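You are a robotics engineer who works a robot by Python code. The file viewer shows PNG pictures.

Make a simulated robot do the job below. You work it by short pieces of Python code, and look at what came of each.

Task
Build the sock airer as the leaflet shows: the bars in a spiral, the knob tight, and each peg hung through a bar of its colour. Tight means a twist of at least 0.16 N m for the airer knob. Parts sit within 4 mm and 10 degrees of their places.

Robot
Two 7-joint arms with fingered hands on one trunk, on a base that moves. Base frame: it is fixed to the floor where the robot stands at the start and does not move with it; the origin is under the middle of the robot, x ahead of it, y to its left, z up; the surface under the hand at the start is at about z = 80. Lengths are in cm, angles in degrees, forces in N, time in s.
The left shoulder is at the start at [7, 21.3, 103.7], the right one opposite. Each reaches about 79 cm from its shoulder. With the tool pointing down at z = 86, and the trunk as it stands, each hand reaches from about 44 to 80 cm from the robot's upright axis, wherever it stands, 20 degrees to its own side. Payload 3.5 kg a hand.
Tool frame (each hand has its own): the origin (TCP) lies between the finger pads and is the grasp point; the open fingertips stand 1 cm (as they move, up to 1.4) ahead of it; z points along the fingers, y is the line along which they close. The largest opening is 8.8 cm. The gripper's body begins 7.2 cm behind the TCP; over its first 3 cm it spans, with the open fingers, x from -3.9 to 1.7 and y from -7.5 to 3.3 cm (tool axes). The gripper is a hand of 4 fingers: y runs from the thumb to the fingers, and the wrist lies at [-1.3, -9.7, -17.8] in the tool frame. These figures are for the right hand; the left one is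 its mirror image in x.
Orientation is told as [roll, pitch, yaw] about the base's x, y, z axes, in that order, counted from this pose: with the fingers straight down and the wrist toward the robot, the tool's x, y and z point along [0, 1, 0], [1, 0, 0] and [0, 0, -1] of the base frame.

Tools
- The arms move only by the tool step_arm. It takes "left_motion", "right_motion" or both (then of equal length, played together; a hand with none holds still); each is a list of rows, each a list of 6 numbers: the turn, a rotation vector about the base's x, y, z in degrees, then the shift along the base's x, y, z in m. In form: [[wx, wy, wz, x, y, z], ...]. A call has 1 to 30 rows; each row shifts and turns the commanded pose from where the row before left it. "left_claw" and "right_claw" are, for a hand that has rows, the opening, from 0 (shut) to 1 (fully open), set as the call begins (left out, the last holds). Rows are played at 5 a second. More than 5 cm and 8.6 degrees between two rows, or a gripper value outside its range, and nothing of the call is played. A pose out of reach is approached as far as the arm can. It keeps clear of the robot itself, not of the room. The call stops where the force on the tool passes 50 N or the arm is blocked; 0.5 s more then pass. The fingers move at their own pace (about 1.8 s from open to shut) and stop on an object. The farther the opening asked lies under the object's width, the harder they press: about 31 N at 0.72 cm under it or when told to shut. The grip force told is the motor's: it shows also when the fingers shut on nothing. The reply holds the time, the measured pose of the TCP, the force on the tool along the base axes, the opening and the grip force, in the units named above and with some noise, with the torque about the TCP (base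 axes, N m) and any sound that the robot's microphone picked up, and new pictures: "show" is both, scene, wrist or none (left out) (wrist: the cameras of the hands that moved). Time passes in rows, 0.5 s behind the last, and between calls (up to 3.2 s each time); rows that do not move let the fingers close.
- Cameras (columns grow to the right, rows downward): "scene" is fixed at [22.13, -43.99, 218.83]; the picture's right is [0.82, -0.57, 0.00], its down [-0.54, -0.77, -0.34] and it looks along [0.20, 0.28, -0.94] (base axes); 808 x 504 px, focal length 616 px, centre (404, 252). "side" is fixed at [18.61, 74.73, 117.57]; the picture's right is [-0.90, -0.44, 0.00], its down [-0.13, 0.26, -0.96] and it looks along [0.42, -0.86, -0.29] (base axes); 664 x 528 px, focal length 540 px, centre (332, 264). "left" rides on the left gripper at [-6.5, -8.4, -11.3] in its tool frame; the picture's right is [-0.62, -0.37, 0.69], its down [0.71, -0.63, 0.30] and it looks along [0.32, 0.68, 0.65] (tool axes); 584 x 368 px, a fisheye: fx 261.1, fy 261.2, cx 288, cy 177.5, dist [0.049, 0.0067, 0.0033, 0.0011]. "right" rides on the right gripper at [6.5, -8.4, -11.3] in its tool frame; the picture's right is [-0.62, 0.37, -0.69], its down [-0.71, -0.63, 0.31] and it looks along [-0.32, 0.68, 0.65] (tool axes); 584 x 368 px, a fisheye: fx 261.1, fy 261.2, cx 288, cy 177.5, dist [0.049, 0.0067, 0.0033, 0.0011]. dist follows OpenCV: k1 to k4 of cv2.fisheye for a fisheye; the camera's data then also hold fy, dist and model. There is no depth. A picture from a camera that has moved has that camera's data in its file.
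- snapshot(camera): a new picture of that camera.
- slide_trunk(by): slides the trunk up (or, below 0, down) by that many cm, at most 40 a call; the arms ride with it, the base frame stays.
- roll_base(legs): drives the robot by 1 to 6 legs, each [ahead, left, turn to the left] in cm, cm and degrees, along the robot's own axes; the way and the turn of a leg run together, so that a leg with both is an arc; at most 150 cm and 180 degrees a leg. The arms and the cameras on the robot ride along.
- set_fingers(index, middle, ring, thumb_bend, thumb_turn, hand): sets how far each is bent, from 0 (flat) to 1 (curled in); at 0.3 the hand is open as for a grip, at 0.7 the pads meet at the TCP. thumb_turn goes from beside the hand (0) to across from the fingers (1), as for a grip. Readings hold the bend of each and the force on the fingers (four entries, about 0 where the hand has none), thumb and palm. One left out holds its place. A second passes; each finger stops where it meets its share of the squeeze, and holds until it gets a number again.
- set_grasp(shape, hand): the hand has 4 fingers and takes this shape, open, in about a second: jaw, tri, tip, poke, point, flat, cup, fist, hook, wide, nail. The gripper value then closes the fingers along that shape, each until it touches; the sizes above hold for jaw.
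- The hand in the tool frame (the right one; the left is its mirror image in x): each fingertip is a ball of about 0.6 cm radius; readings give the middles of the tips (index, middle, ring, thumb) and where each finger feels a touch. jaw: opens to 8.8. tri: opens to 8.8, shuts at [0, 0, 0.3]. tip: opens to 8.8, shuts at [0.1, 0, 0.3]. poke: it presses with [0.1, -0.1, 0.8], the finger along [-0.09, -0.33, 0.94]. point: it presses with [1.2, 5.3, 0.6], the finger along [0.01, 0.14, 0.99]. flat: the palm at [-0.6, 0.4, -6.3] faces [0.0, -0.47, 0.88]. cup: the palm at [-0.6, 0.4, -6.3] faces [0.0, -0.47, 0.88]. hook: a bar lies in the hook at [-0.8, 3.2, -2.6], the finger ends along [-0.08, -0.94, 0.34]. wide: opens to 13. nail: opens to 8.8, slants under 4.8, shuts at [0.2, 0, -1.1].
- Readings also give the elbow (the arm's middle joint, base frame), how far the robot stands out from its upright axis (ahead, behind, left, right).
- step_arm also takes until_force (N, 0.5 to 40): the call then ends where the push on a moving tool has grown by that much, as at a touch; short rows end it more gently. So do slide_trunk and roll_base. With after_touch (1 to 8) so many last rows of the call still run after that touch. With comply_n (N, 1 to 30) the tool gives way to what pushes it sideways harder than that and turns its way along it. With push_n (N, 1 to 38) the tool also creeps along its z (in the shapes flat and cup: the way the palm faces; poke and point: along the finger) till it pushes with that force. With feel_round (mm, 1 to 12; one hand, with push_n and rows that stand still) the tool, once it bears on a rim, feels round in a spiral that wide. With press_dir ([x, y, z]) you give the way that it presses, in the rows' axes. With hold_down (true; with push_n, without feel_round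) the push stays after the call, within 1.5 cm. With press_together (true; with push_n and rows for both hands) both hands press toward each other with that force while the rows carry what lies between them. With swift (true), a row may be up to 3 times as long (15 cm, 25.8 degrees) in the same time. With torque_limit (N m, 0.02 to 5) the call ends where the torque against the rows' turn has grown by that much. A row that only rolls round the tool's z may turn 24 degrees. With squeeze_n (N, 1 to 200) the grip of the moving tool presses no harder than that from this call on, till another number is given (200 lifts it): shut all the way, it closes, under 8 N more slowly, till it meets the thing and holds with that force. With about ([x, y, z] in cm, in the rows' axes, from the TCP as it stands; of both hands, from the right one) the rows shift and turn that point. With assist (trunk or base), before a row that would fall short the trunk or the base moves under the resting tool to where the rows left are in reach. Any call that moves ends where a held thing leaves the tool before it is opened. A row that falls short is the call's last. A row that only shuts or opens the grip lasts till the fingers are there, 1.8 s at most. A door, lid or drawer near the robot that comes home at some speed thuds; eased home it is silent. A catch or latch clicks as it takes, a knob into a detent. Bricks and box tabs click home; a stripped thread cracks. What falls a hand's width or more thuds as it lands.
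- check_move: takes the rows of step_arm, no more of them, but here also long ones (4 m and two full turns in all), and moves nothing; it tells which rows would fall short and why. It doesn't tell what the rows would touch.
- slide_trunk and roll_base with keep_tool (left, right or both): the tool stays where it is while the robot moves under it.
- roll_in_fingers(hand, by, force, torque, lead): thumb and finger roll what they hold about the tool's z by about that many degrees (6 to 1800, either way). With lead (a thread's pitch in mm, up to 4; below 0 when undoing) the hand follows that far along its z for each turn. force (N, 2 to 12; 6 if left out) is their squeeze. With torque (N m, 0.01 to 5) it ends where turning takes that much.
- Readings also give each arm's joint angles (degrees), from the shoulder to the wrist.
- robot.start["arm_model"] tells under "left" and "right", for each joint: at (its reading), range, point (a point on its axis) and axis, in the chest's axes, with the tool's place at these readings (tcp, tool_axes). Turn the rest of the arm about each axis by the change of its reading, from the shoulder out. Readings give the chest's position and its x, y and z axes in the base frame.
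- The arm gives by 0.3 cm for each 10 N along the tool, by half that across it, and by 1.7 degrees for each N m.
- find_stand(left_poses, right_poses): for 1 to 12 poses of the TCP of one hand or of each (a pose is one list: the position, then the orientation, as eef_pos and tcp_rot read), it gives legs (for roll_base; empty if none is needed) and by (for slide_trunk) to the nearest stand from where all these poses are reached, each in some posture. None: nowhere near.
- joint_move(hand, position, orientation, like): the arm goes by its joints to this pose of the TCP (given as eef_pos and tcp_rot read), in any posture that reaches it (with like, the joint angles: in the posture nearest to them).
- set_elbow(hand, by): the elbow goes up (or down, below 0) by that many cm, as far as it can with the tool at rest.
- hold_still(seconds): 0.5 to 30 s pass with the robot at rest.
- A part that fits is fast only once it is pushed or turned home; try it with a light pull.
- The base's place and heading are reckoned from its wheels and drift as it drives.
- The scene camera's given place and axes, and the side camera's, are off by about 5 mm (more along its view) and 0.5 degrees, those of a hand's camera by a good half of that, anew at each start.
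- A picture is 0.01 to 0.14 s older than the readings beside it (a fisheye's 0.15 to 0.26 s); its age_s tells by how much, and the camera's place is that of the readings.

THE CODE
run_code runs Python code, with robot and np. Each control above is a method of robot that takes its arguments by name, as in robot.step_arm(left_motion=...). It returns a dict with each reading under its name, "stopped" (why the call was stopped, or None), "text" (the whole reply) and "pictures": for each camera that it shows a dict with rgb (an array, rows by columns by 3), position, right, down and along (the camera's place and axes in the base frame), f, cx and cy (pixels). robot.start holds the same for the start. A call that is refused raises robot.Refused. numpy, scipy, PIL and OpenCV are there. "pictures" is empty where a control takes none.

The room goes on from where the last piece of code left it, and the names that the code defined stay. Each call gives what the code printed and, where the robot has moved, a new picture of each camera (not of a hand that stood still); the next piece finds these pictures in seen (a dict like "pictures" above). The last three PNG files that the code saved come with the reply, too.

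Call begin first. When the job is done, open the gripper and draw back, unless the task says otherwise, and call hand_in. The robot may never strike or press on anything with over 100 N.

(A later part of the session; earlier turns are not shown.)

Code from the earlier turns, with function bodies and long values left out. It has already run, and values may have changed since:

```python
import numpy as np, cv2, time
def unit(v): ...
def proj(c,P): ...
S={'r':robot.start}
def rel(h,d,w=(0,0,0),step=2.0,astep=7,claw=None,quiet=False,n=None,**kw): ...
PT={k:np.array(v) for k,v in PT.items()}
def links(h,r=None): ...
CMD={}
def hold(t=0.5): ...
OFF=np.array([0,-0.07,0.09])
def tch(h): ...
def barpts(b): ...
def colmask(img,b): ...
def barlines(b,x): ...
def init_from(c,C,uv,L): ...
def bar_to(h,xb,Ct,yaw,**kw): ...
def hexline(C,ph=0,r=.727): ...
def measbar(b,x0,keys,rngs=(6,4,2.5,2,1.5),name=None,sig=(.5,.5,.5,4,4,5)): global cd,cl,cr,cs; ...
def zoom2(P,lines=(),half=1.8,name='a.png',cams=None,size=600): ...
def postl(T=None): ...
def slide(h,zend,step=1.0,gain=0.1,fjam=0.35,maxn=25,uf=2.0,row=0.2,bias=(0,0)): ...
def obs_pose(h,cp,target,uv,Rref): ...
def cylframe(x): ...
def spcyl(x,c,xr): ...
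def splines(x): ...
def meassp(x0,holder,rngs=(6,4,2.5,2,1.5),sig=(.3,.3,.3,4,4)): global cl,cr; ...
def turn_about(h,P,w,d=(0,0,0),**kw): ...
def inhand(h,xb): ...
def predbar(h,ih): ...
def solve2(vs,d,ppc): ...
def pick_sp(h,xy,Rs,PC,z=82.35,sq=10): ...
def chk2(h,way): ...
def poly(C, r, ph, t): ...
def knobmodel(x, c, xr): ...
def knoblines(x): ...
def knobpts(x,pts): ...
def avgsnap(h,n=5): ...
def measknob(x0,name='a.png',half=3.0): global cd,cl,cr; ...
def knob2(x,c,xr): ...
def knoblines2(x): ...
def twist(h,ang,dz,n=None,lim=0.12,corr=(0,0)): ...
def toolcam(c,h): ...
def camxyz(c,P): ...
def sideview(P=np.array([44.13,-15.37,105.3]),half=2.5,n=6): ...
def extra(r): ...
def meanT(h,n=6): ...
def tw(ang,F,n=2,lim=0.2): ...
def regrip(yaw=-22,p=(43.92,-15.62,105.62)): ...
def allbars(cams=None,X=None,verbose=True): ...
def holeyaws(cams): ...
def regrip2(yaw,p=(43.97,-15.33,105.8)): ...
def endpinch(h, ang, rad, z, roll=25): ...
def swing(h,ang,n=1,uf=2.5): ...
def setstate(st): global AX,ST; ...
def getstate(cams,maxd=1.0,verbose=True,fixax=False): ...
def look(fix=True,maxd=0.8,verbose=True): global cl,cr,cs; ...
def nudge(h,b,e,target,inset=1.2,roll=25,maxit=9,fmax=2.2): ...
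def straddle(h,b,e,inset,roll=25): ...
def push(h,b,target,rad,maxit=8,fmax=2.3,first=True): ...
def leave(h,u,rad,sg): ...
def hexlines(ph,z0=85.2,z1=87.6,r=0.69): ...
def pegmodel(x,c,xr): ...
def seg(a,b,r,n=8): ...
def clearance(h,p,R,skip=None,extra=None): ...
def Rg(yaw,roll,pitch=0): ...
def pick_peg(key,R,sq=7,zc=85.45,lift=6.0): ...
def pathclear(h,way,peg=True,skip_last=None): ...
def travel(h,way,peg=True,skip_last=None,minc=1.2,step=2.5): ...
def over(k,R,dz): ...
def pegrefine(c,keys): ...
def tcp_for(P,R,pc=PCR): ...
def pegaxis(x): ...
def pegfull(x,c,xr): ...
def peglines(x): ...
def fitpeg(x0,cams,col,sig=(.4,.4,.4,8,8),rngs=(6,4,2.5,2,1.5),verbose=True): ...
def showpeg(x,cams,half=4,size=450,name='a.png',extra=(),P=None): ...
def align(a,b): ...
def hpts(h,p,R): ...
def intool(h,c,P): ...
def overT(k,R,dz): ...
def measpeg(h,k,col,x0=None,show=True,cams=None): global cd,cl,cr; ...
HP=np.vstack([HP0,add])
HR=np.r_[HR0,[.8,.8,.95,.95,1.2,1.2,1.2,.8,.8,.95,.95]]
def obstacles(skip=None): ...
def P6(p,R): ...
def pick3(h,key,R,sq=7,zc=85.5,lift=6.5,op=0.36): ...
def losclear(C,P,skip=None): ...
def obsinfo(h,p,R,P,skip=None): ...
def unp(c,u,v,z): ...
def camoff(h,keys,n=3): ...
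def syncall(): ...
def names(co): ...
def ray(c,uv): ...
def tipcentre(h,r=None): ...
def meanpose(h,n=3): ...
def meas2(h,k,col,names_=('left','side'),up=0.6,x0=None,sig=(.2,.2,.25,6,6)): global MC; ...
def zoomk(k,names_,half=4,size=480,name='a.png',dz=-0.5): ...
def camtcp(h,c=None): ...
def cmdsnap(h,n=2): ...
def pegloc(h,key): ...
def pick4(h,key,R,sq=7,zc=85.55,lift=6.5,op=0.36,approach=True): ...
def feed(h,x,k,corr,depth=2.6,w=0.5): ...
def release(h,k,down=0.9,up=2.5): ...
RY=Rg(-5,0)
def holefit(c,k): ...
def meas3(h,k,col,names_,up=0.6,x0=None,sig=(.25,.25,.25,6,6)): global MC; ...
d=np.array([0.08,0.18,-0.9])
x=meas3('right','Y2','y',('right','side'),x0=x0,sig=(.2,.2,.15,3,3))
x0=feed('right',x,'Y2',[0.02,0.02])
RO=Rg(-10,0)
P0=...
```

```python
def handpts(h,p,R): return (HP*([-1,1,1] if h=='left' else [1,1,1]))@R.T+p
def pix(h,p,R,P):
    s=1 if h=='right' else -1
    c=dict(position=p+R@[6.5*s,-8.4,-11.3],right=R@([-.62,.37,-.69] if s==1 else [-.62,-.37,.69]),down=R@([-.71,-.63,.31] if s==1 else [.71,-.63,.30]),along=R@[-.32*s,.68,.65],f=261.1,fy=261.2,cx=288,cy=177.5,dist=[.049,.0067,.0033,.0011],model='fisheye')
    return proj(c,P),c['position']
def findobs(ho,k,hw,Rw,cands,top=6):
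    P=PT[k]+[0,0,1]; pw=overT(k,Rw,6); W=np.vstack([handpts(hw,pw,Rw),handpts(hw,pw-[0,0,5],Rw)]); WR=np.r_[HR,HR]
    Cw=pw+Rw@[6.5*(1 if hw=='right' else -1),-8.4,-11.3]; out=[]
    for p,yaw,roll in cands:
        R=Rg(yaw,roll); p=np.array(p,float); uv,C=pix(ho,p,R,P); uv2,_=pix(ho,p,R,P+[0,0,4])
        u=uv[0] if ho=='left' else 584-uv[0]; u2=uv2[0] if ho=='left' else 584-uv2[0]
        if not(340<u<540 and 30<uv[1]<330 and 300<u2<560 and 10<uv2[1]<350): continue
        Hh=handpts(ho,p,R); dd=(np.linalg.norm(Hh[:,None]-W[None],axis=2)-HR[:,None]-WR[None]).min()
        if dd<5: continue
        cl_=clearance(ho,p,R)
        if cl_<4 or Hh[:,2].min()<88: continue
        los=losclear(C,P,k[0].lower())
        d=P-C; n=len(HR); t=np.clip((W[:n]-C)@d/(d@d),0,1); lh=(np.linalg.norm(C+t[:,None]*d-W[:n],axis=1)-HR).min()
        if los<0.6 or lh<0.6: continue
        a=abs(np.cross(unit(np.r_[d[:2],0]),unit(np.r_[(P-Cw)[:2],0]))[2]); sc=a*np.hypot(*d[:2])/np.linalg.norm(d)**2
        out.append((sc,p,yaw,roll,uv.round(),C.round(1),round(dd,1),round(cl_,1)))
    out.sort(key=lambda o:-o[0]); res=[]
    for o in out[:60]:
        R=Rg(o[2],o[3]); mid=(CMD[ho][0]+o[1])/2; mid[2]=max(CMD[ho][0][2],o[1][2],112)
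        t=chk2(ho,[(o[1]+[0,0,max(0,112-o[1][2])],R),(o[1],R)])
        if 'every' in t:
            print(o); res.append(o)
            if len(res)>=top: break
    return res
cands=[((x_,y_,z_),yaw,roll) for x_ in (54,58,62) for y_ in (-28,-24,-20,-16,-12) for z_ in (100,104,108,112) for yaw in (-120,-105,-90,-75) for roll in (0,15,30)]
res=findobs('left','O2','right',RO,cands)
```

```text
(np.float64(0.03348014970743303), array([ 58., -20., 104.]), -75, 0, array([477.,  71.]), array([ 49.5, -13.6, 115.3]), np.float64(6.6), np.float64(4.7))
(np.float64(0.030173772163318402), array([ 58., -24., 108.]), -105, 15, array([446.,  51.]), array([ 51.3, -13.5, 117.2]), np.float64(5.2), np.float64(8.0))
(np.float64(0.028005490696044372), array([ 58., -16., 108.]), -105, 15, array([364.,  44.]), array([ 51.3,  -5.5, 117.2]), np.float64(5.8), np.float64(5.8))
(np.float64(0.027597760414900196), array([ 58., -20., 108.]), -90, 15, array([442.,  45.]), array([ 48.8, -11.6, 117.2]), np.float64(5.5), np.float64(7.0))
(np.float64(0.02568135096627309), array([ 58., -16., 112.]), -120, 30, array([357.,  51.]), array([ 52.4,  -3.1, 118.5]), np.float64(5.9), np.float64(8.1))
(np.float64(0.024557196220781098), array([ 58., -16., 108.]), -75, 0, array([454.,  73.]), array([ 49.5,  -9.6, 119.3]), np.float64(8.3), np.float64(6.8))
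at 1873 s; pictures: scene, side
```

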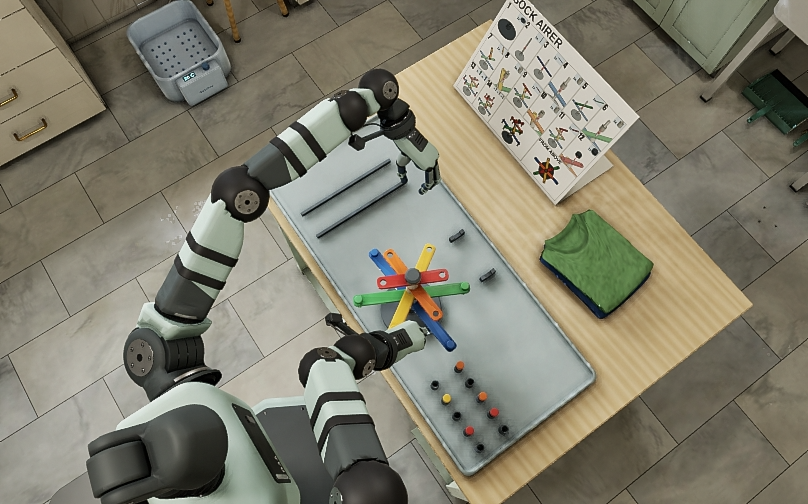

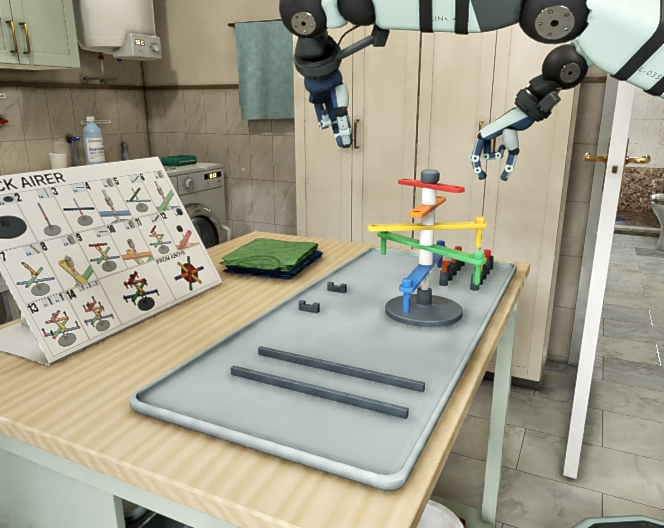

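```python
Rp=Rg(6,0)
travel('right',[(np.array([40,-37,102.]),Rp),(P0+[0,-1.5,7],Rp)],peg=False,step=3)
travel('left',[(np.array([58,-14,111.]),Rg(-75,0)),(np.array([58,-19,105.]),Rg(-78,0))],peg=False,step=3.5)
ok=pick4('right',(0,0),Rp,zc=85.5,lift=5.5); print(ok)
```

```text
clear [5.8, 3.8] every row is in reach
clear [8.7, 5.5] every row is in reach
clear [2.5, 1.5]
pegs used 4 hand is off by [-0.02 -0.33 -0.01] peg [ 45.24 -32.89  86.06   0.8    1.08] nominal [ 45.24 -32.92]
move [ 0.06  0.13 -2.38]
at [45.29, -32.78, 85.8] [ 45.24 -32.88  85.68] want [ 45.3  -32.82  85.7 ]
  ff [2.7, 1.5, 0.0, 0.0, 4.3, 0.1] tips [[0.79, 0.98, 0.41], [-0.7, 1.1, 0.25], [-2.19, -0.61, -4.83], [0.02, -1.31, 0.22]] touch [[0.51, 0.69, 0.48], [-0.43, 0.72, 0.34], None, [0.01, -0.76, 0.24]] meanF [-0.09, 0.03, -0.03] T [-0.04, -0.01, 0.01]
gap 0.99 [-0.04 -0.02  0.29]
  ff [4.0, 3.1, 0.1, 0.1, 6.9, 0.1] tips [[0.79, 0.98, 0.41], [-0.77, 1.01, 0.33], [-1.98, -0.36, -5.53], [-0.02, -1.25, 0.28]] touch [[0.46, 0.68, 0.35], [-0.58, 0.66, 0.26], None, [-0.01, -0.88, 0.32]] meanF None T [0.0, 0.02, 0.0]
gap 0.86
True
at 1891 s; pictures: scene, right, left, side, b.png
```

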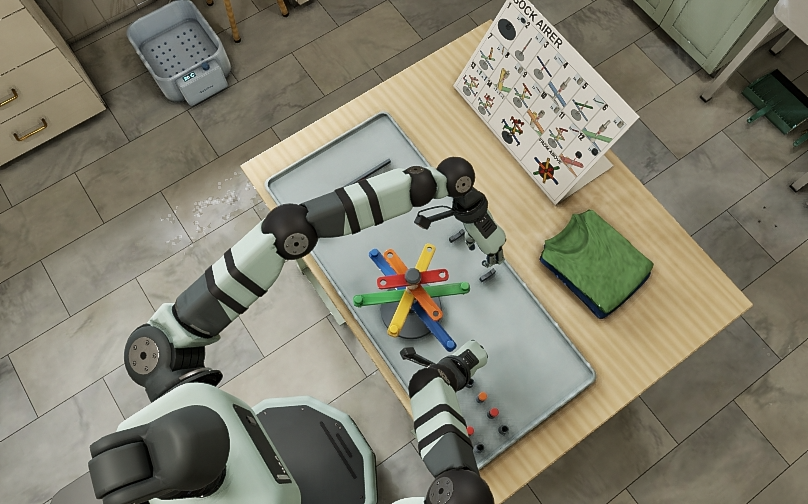

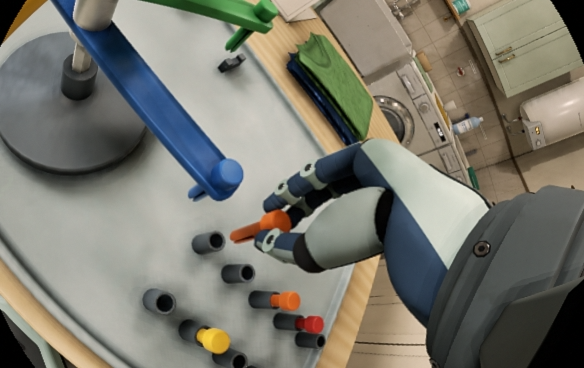

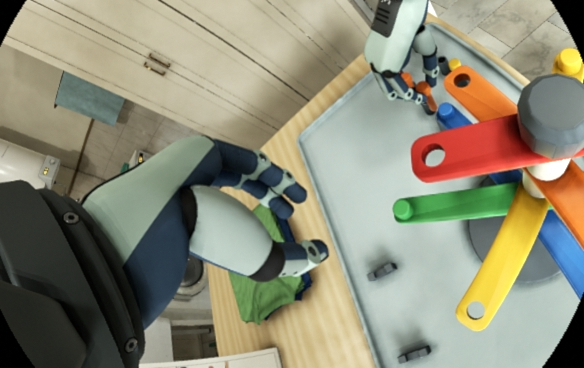

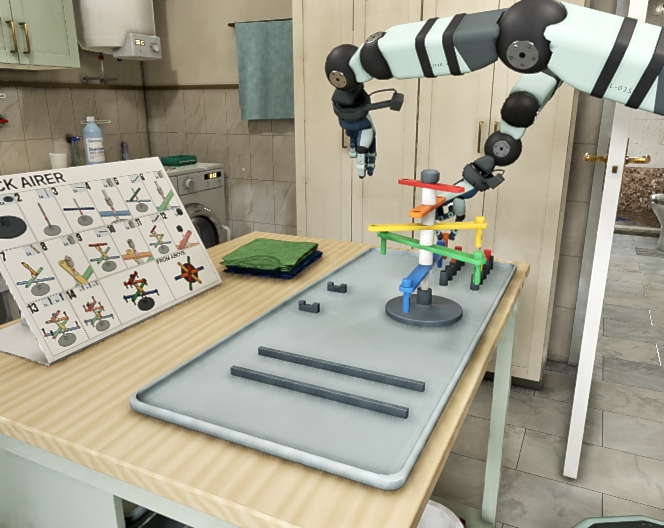

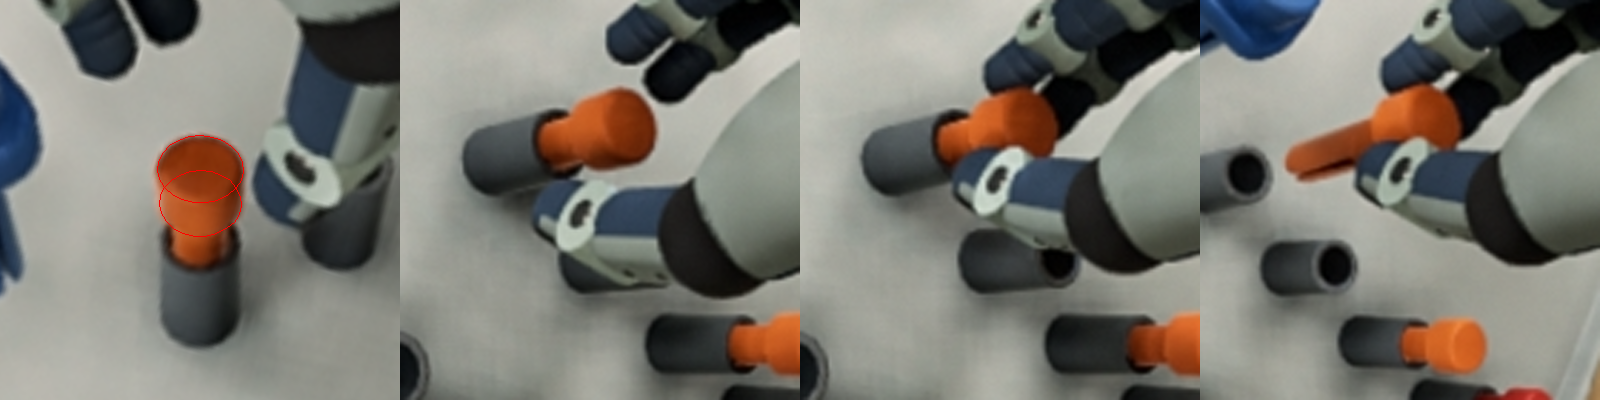

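```python
tc=tipcentre('right'); print(tc)
hov=PT['O2']+[0,0,6.3]-OFF-RO@tc
travel('right',[(np.array([45.3,-34.5,97.]),Rp),(np.array([45,-32,105.]),RO),(np.array([44.7,-27,108.5]),RO),(hov,RO)],peg=True,skip_last='o',minc=0.9,step=3.5)
hold(.8); tch('right')
x=meas3('right','O2','o',('right','left'),up=0.55)
```

```text
[-0.009  0.008  0.34 ]
clear [1.8, 4.6, 3.4, 4.1] every row is in reach
  ff [5.9, 4.3, 0.0, 0.0, 7.2, 0.0] tips [[0.69, 0.96, 0.47], [-0.65, 1.11, 0.14], [-1.98, -0.36, -5.53], [-0.02, -1.25, 0.28]] touch [[0.47, 0.78, 0.43], [-0.46, 0.68, 0.29], None, [0.0, -0.85, 0.31]] meanF [-0.01, 0.01, -0.19] T [0.0, 0.01, -0.03]
  hole right [-0.04  0.16  0.59] 22  hole left [0.08 0.05 0.59] 22
guess [ 44.66 -23.27 107.63   0.     0.  ] tc [-0.1  -0.01  0.3 ]
peg top [ 44.76 -23.16 107.68] axis [0.026 0.045 0.999] tip [ 44.62 -23.41 102.28] [(26, 0.22), (21, 0.26)]
  tip-hole [-0.05 -0.19  1.53] tilt [1.5 2.6]
at 1897 s; pictures: scene, right, side, a.png
```

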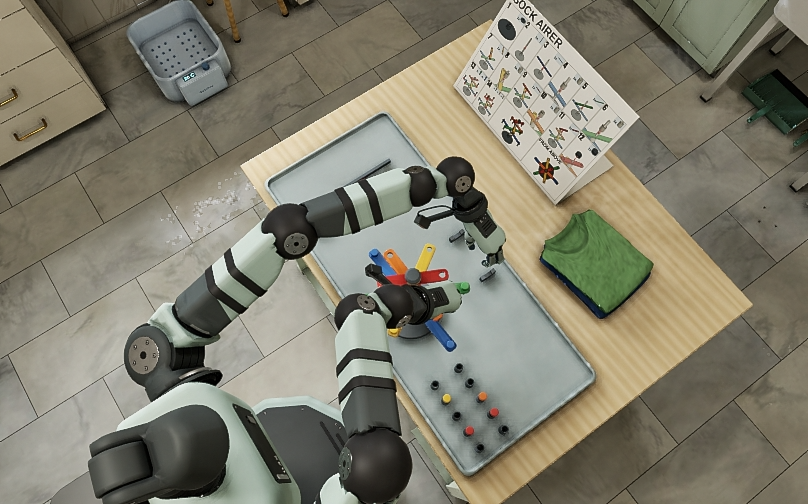

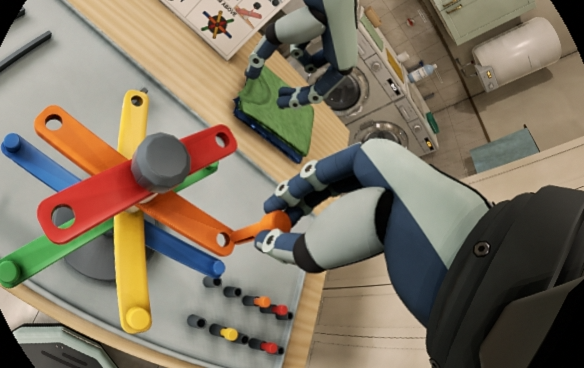

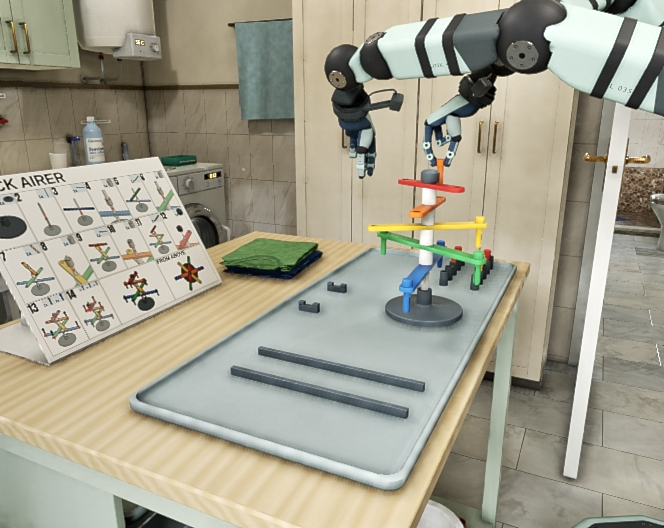

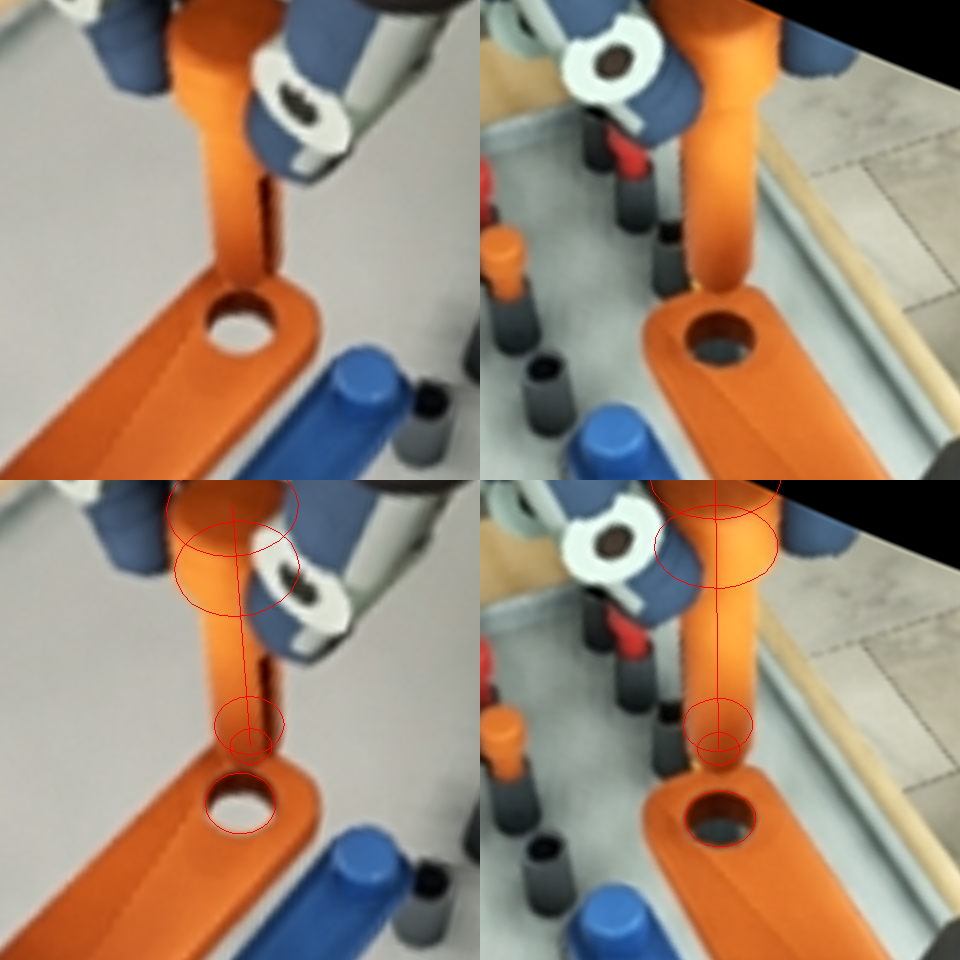

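```python
x0=feed('right',x,'O2',[0.05,0.18])
hold(.5); zoomk('O2',['right','left'],dz=0.5)
```

```text
right pos [44.71, -22.94, 103.18] rot [-0.2, -0.1, -10.0] F [-0.5, -0.5, -0.3] T [0.02, -0.01, -0.02] gap 0.86 gf 5.5 stop: None
  ff [4.0, 2.6, 0.0, 0.0, 5.1, 0.0] tips [[0.75, 1.03, 0.35], [-0.66, 1.09, 0.42], [-2.08, -0.42, -5.38], [0.0, -1.42, 0.29]] touch [[0.46, 0.71, 0.4], [-0.53, 0.66, 0.37], None, [-0.01, -0.85, 0.3]] meanF None T [0.02, -0.01, -0.02]
at 1901 s; pictures: scene, right, side, a.png
```

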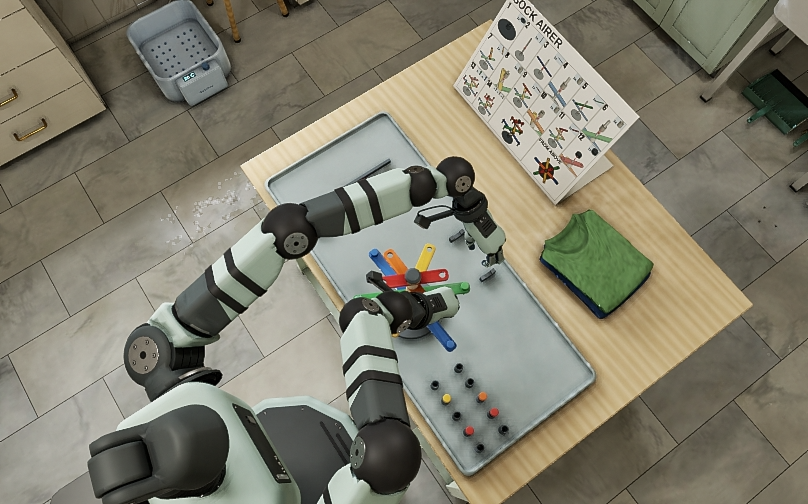

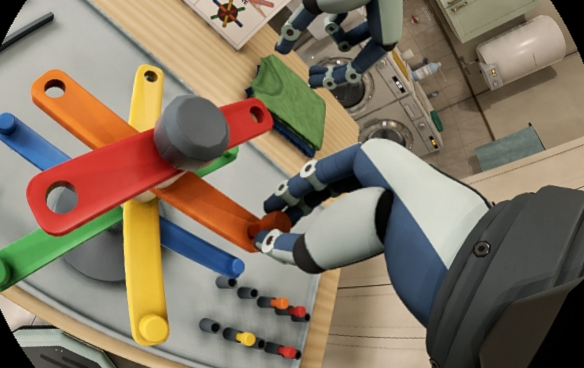

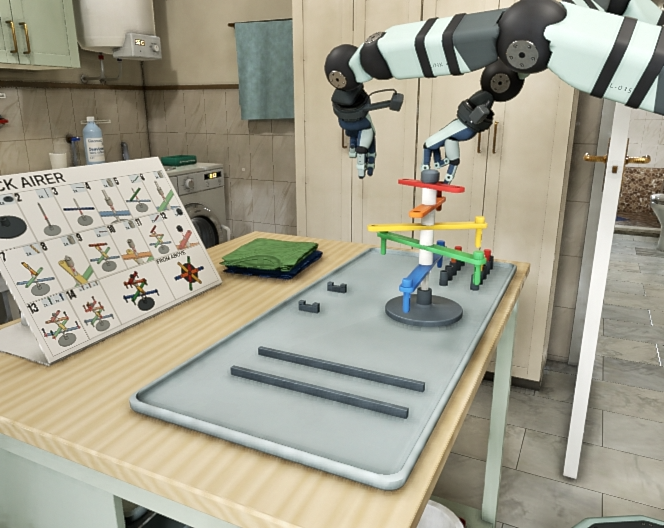

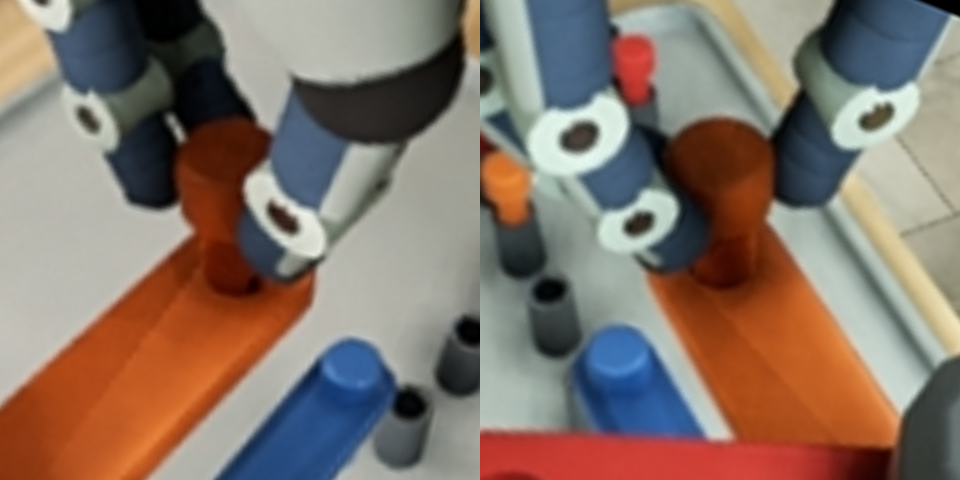

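```python
release('right','O2',down=0.9)
travel('right',[(np.array([44.8,-28,108.]),RO)],peg=False,skip_last='o'); hold(1)
zoomk('O2',['right','left']); look()
travel('right',[(np.array([48,-62,102.]),Rg(0,0))],peg=False,step=4); print(S['r']['right_elbow'])
Rp=Rg(-12,0); RY0=Rg(-55,0); P0=np.array([38.8,-36.86,85.7])
w=[(np.array([54,-26,113.]),Rg(-55,0)),(np.array([44,-37,112.]),Rg(-25,0)),(P0+[0,0,7],Rp),(P0,Rp),(P0+[0,0,6.5],Rp),(np.array([42,-36,111.]),Rg(-20,0)),(np.array([51,-22,114.5]),Rg(-45,0)),(np.array([54,-9.5,112.]),RY0),(overT('Y0',RY0,6.2),RY0),(overT('Y0',RY0,1.2),RY0)]
print(pathclear('left',w,True,'y'),chk2('left',w))
```

```text
ff [0.0, 0.0, 0.1, 0.0, 0.1, 0.0] tips [[0.76, 2.0, 0.37], [-0.73, 1.91, 0.38], [-2.15, -0.58, -4.68], [-0.01, -1.93, 0.31]] touch None meanF [-0.12, 0.08, -0.04] T [-0.01, 0.0, -0.01]
clear [2.1] every row is in reach
{'x': 44.41, 'y0': -15.68, 'b': 93.75, 'g': -27.54, 'y': 32.73, 'o': 92.11, 'r': -26.74} n {'b': 0, 'g': 0, 'y': 2, 'o': 1, 'r': 2} maxres 0.3
clear [6.2] every row is in reach
[13.29, -70.82, 130.41]
[5.1, 7.8, 7.1, 4.3, 4.3, 6.9, 5.3, 4.0, 1.0, 3.2] every row is in reach
at 1915 s; pictures: scene, right, side, a.png
```

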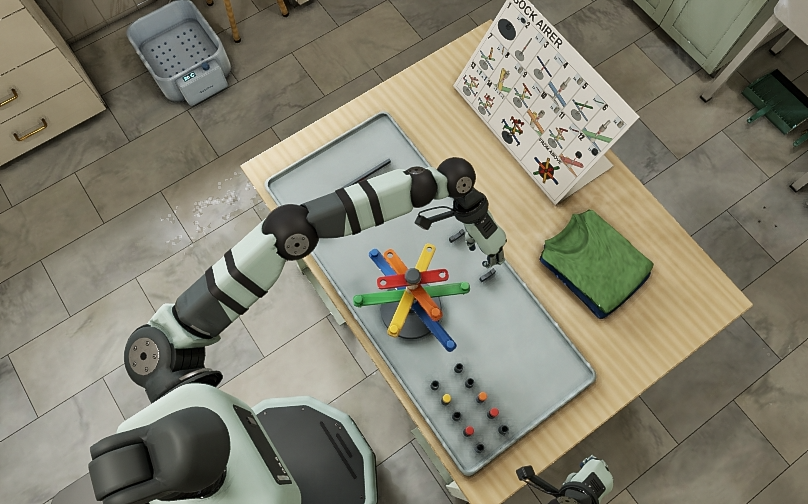

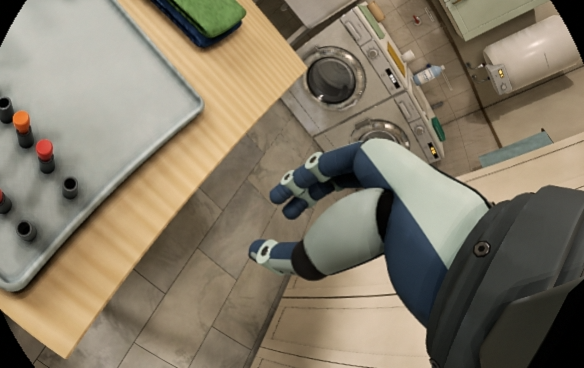

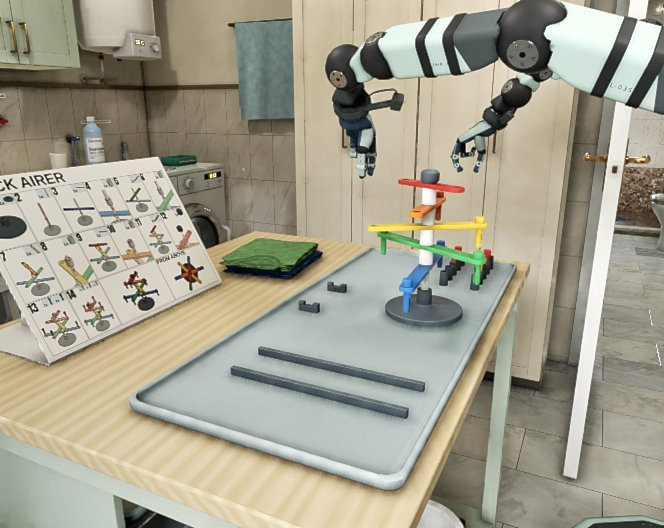

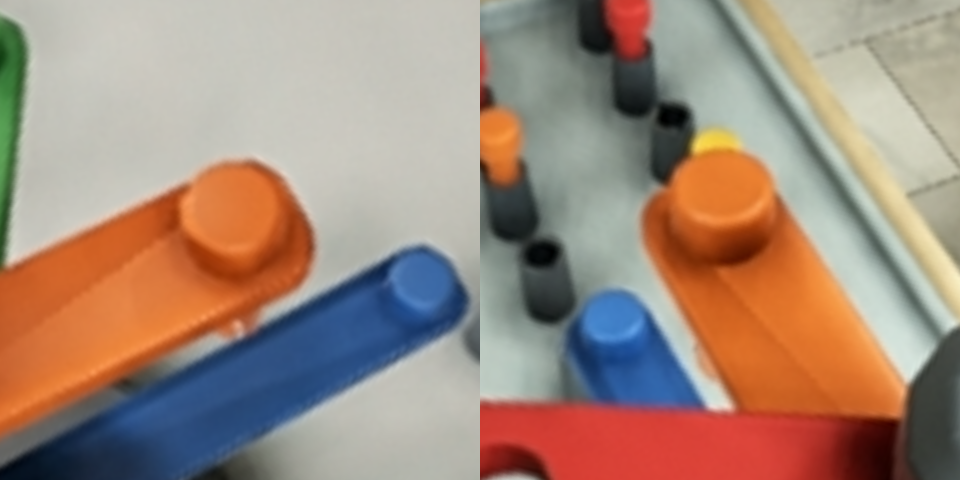

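```python
travel('left',w[:3],peg=False,step=3.5); links('left')
ok=pick4('left',(1,1),Rp,zc=85.6); print(ok)
```

```text
clear [5.1, 9.1, 7.1] every row is in reach
left q [126.4, -15.0, 54.8, 102.2, 48.8, 10.1, 14.2] elbow [ 23.7 -16.1 131.2] j5 [ 26.  -33.2 117. ] j6 [ 29.4 -33.5 110.5] j7 [ 32.6 -34.2 106.1] tcp [ 38.6 -36.8  92.8]
clear [7.0, 4.2]
pegs used 4 hand is off by [ 0.01 -0.02  0.12] peg [ 38.8  -36.86  86.06   0.81   1.07] nominal [ 38.8  -36.86]
move [ 0.03 -0.01 -2.53]
at [38.93, -36.64, 85.71] [ 39.1  -36.69  85.69] want [ 38.86 -36.78  85.8 ]
  ff [3.8, 1.8, 0.0, 0.0, 5.2, 0.0] tips [[-0.79, 1.0, 0.41], [0.69, 0.83, 0.4], [2.12, -0.55, -4.81], [-0.01, -1.36, 0.18]] touch [[-0.48, 0.73, 0.35], [0.47, 0.41, 0.4], None, [-0.11, -0.9, 0.17]] meanF [-0.02, 0.09, 0.11] T [0.01, -0.02, 0.0]
gap 0.81 [-0.17 -0.1   0.33]
  ff [4.6, 2.2, 0.0, 0.0, 6.6, 0.0] tips [[-0.82, 0.84, 0.45], [0.82, 0.71, 0.29], [2.11, -0.31, -5.52], [-0.01, -1.36, 0.18]] touch [[-0.59, 0.57, 0.39], [0.42, 0.4, 0.24], None, [-0.13, -0.9, 0.24]] meanF None T [-0.01, 0.0, 0.01]
gap 0.81
True
at 1932 s; pictures: scene, left, side, b.png
```

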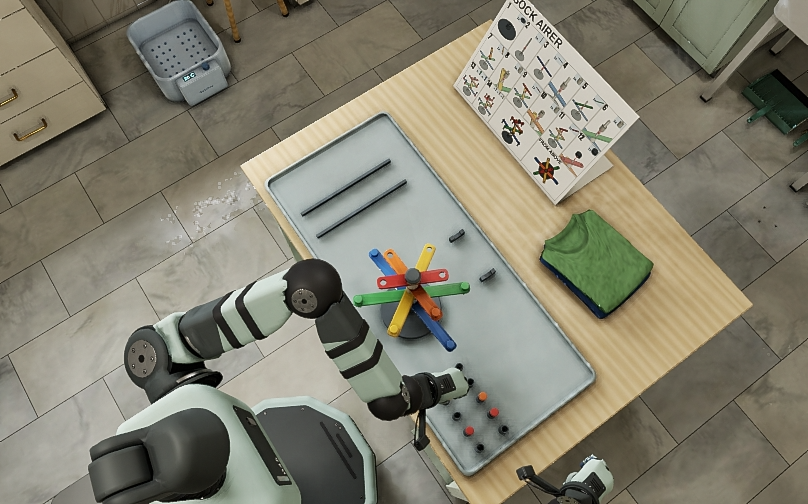

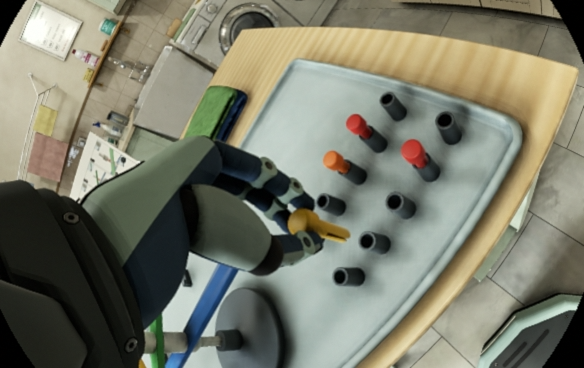

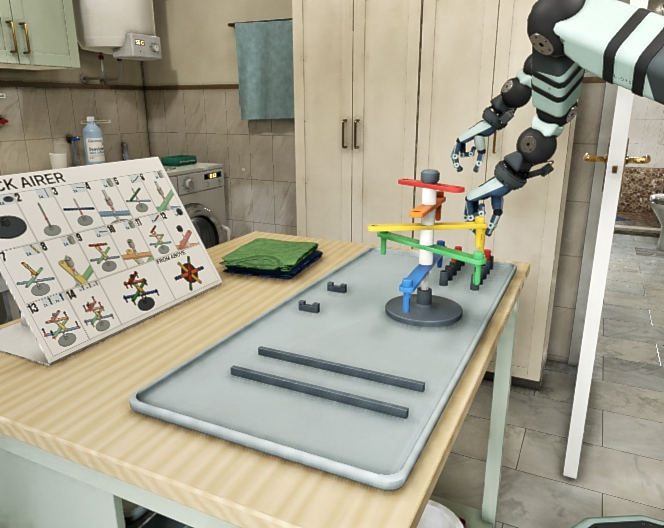

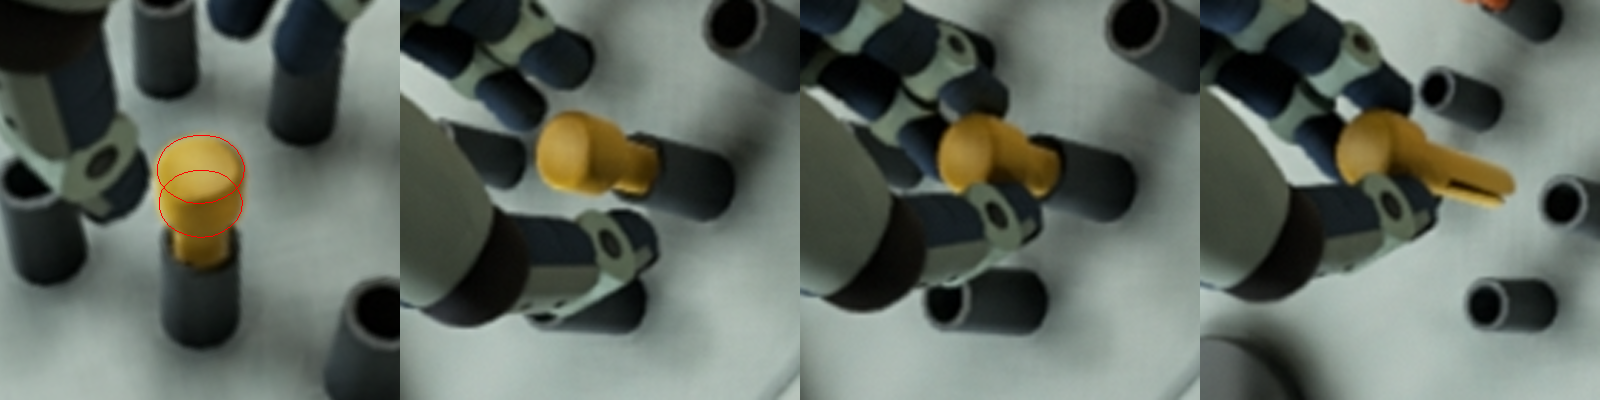

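```python
tc=tipcentre('left'); print(tc)
hov=PT['Y0']+[0,0,6.3]-OFF-RY0@tc
travel('left',w[5:8]+[(hov+[0.5,0.3,2.5],RY0),(hov,RY0)],peg=True,skip_last='y',minc=0.9,step=4)
hold(.8); tch('left')
x=meas3('left','Y0','y',('left','side'),up=0.6)
```

```text
[-0.072 -0.134  0.307]
clear [6.8, 5.3, 4.0, 3.6, 4.0] every row is in reach
  ff [5.6, 2.8, 0.0, 0.0, 6.7, 0.1] tips [[-0.76, 0.91, 0.39], [0.81, 0.76, 0.35], [2.11, -0.31, -5.52], [0.01, -1.29, 0.16]] touch [[-0.51, 0.72, 0.4], [0.46, 0.37, 0.28], None, [0.01, -0.91, 0.16]] meanF [0.21, 0.05, -0.14] T [-0.02, -0.02, 0.01]
  hole left [-0.12  0.12  0.59] 22
guess [ 52.35 -10.62 104.     0.     0.  ] tc [-0.06 -0.08  0.3 ]
peg top [ 52.33 -10.75 103.97] axis [-0.005 -0.074  0.997] tip [ 52.35 -10.35  98.58] [(28, 0.06), (23, 0.14)]
  tip-hole [0.04 0.25 1.43] tilt [-0.3 -4.3]
at 1940 s; pictures: scene, left, side, a.png
```

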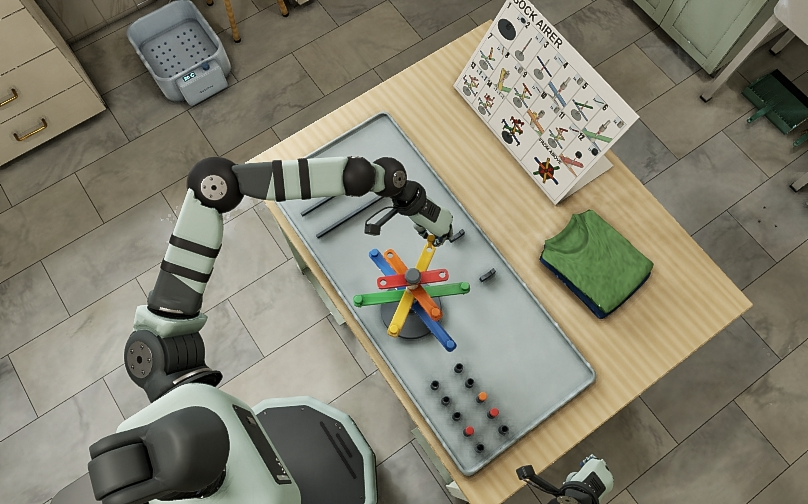

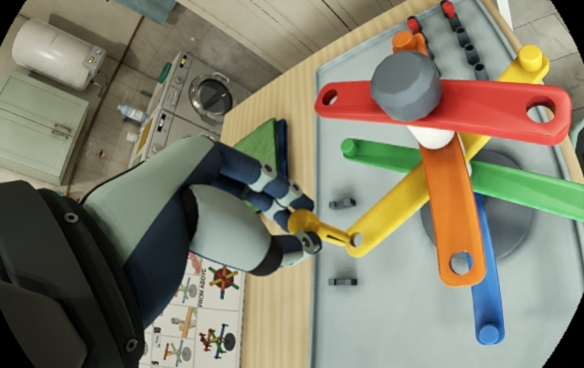

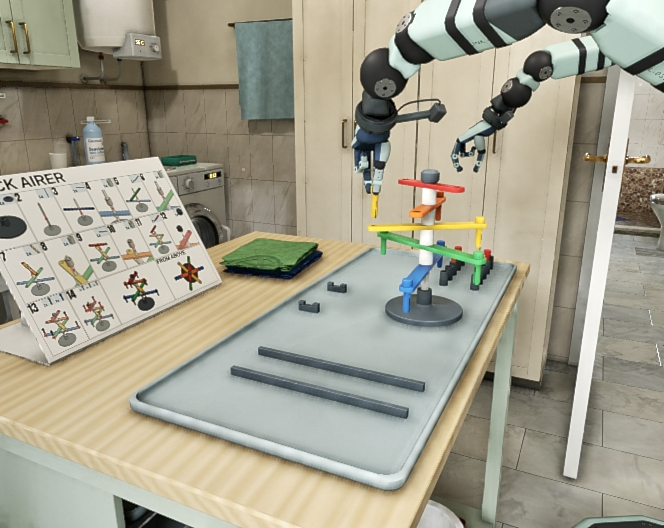

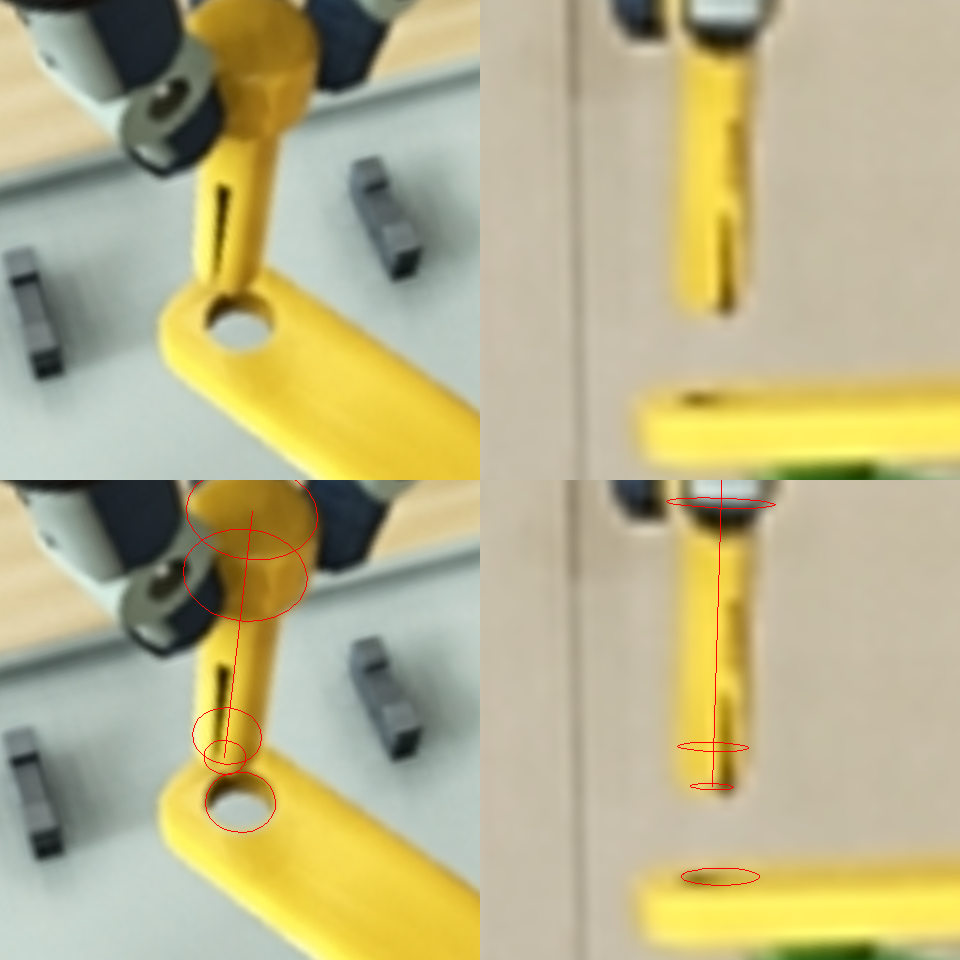

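```python
x0=feed('left',x,'Y0',[-0.03,-0.24],w=0.75)
hold(.5); zoomk('Y0',['left','side'],dz=0.5)
```

```text
left pos [52.56, -10.84, 102.07] rot [0.0, -0.3, -55.1] F [1.1, 0.3, 0.7] T [0.01, 0.02, 0.02] gap 0.98 gf 7.2 stop: stopped in row 5 (left hand): the force on the tool changed by as much as was asked; the commanded pose now lies on the row's line, as far along as the tool got
  ff [5.7, 1.6, 0.0, 0.0, 6.9, 0.2] tips [[-0.9, 0.8, 0.33], [0.81, 0.76, 0.35], [2.11, -0.31, -5.52], [0.03, -1.38, 0.14]] touch [[-0.75, 0.62, 0.3], [0.36, 0.43, 0.3], None, [-0.1, -1.0, 0.18]] meanF None T [0.01, 0.02, 0.02]
at 1943 s; pictures: scene, left, side, a.png
```

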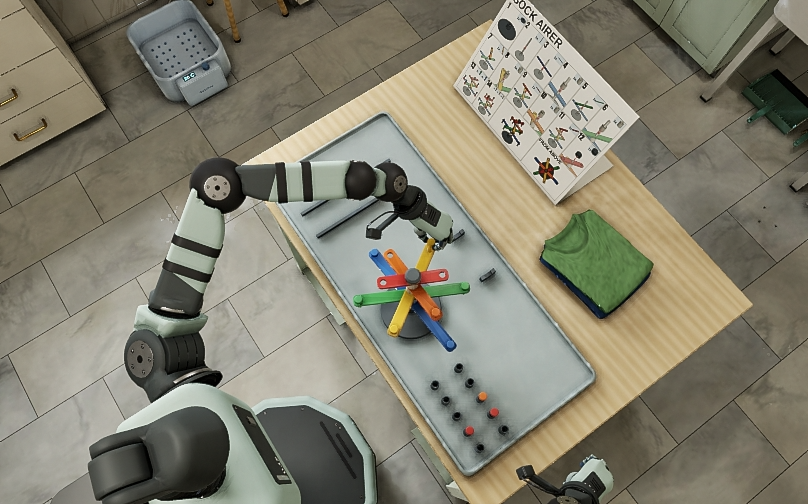

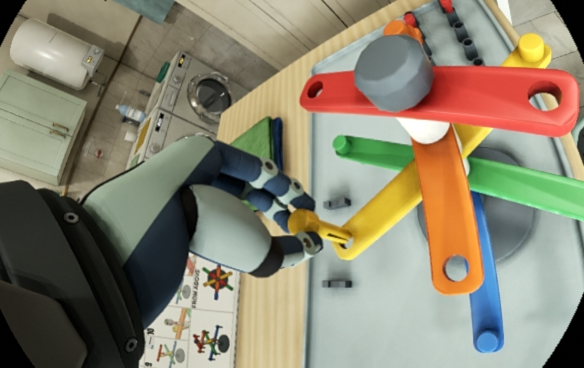

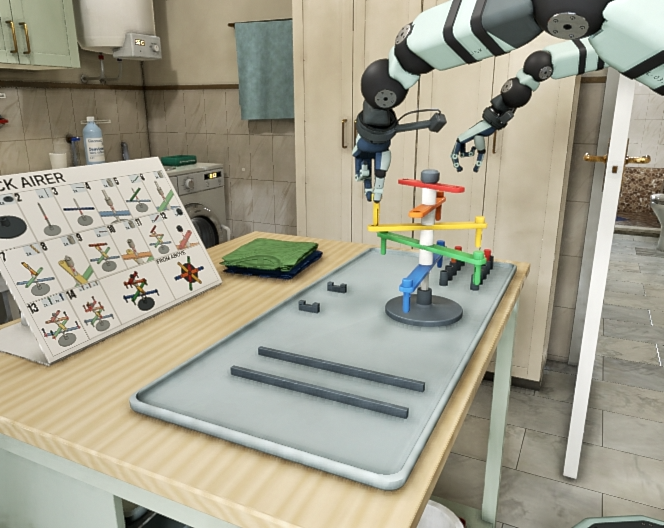

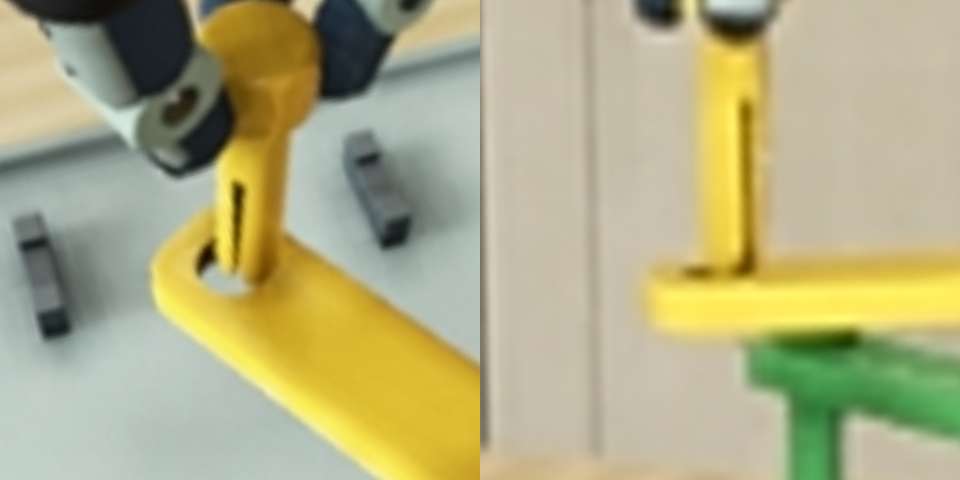

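```python
rel('left',[0,0,0.4],step=0.2,alpha=0,quiet=True); rel('left',[0.08,0.17,0],n=1,alpha=0); hold(.8); tch('left')
zoomk('Y0',['left','side'],dz=0.5,half=3)
```

```text
left pos [52.58, -10.67, 102.58] rot [0.2, -0.2, -55.1] F [-0.2, 0.4, -0.3] T [0.01, 0.01, -0.02] gap 0.98 gf 6.9 stop: None
  ff [5.6, 1.7, 0.0, 0.0, 6.7, 0.0] tips [[-0.9, 0.8, 0.33], [0.81, 0.76, 0.35], [2.11, -0.31, -5.52], [0.03, -1.38, 0.14]] touch [[-0.72, 0.61, 0.36], [0.35, 0.41, 0.34], None, [-0.12, -0.95, 0.22]] meanF [0.27, -0.26, -0.18] T [0.0, 0.04, -0.02]
at 1945 s; pictures: scene, left, side, a.png
```

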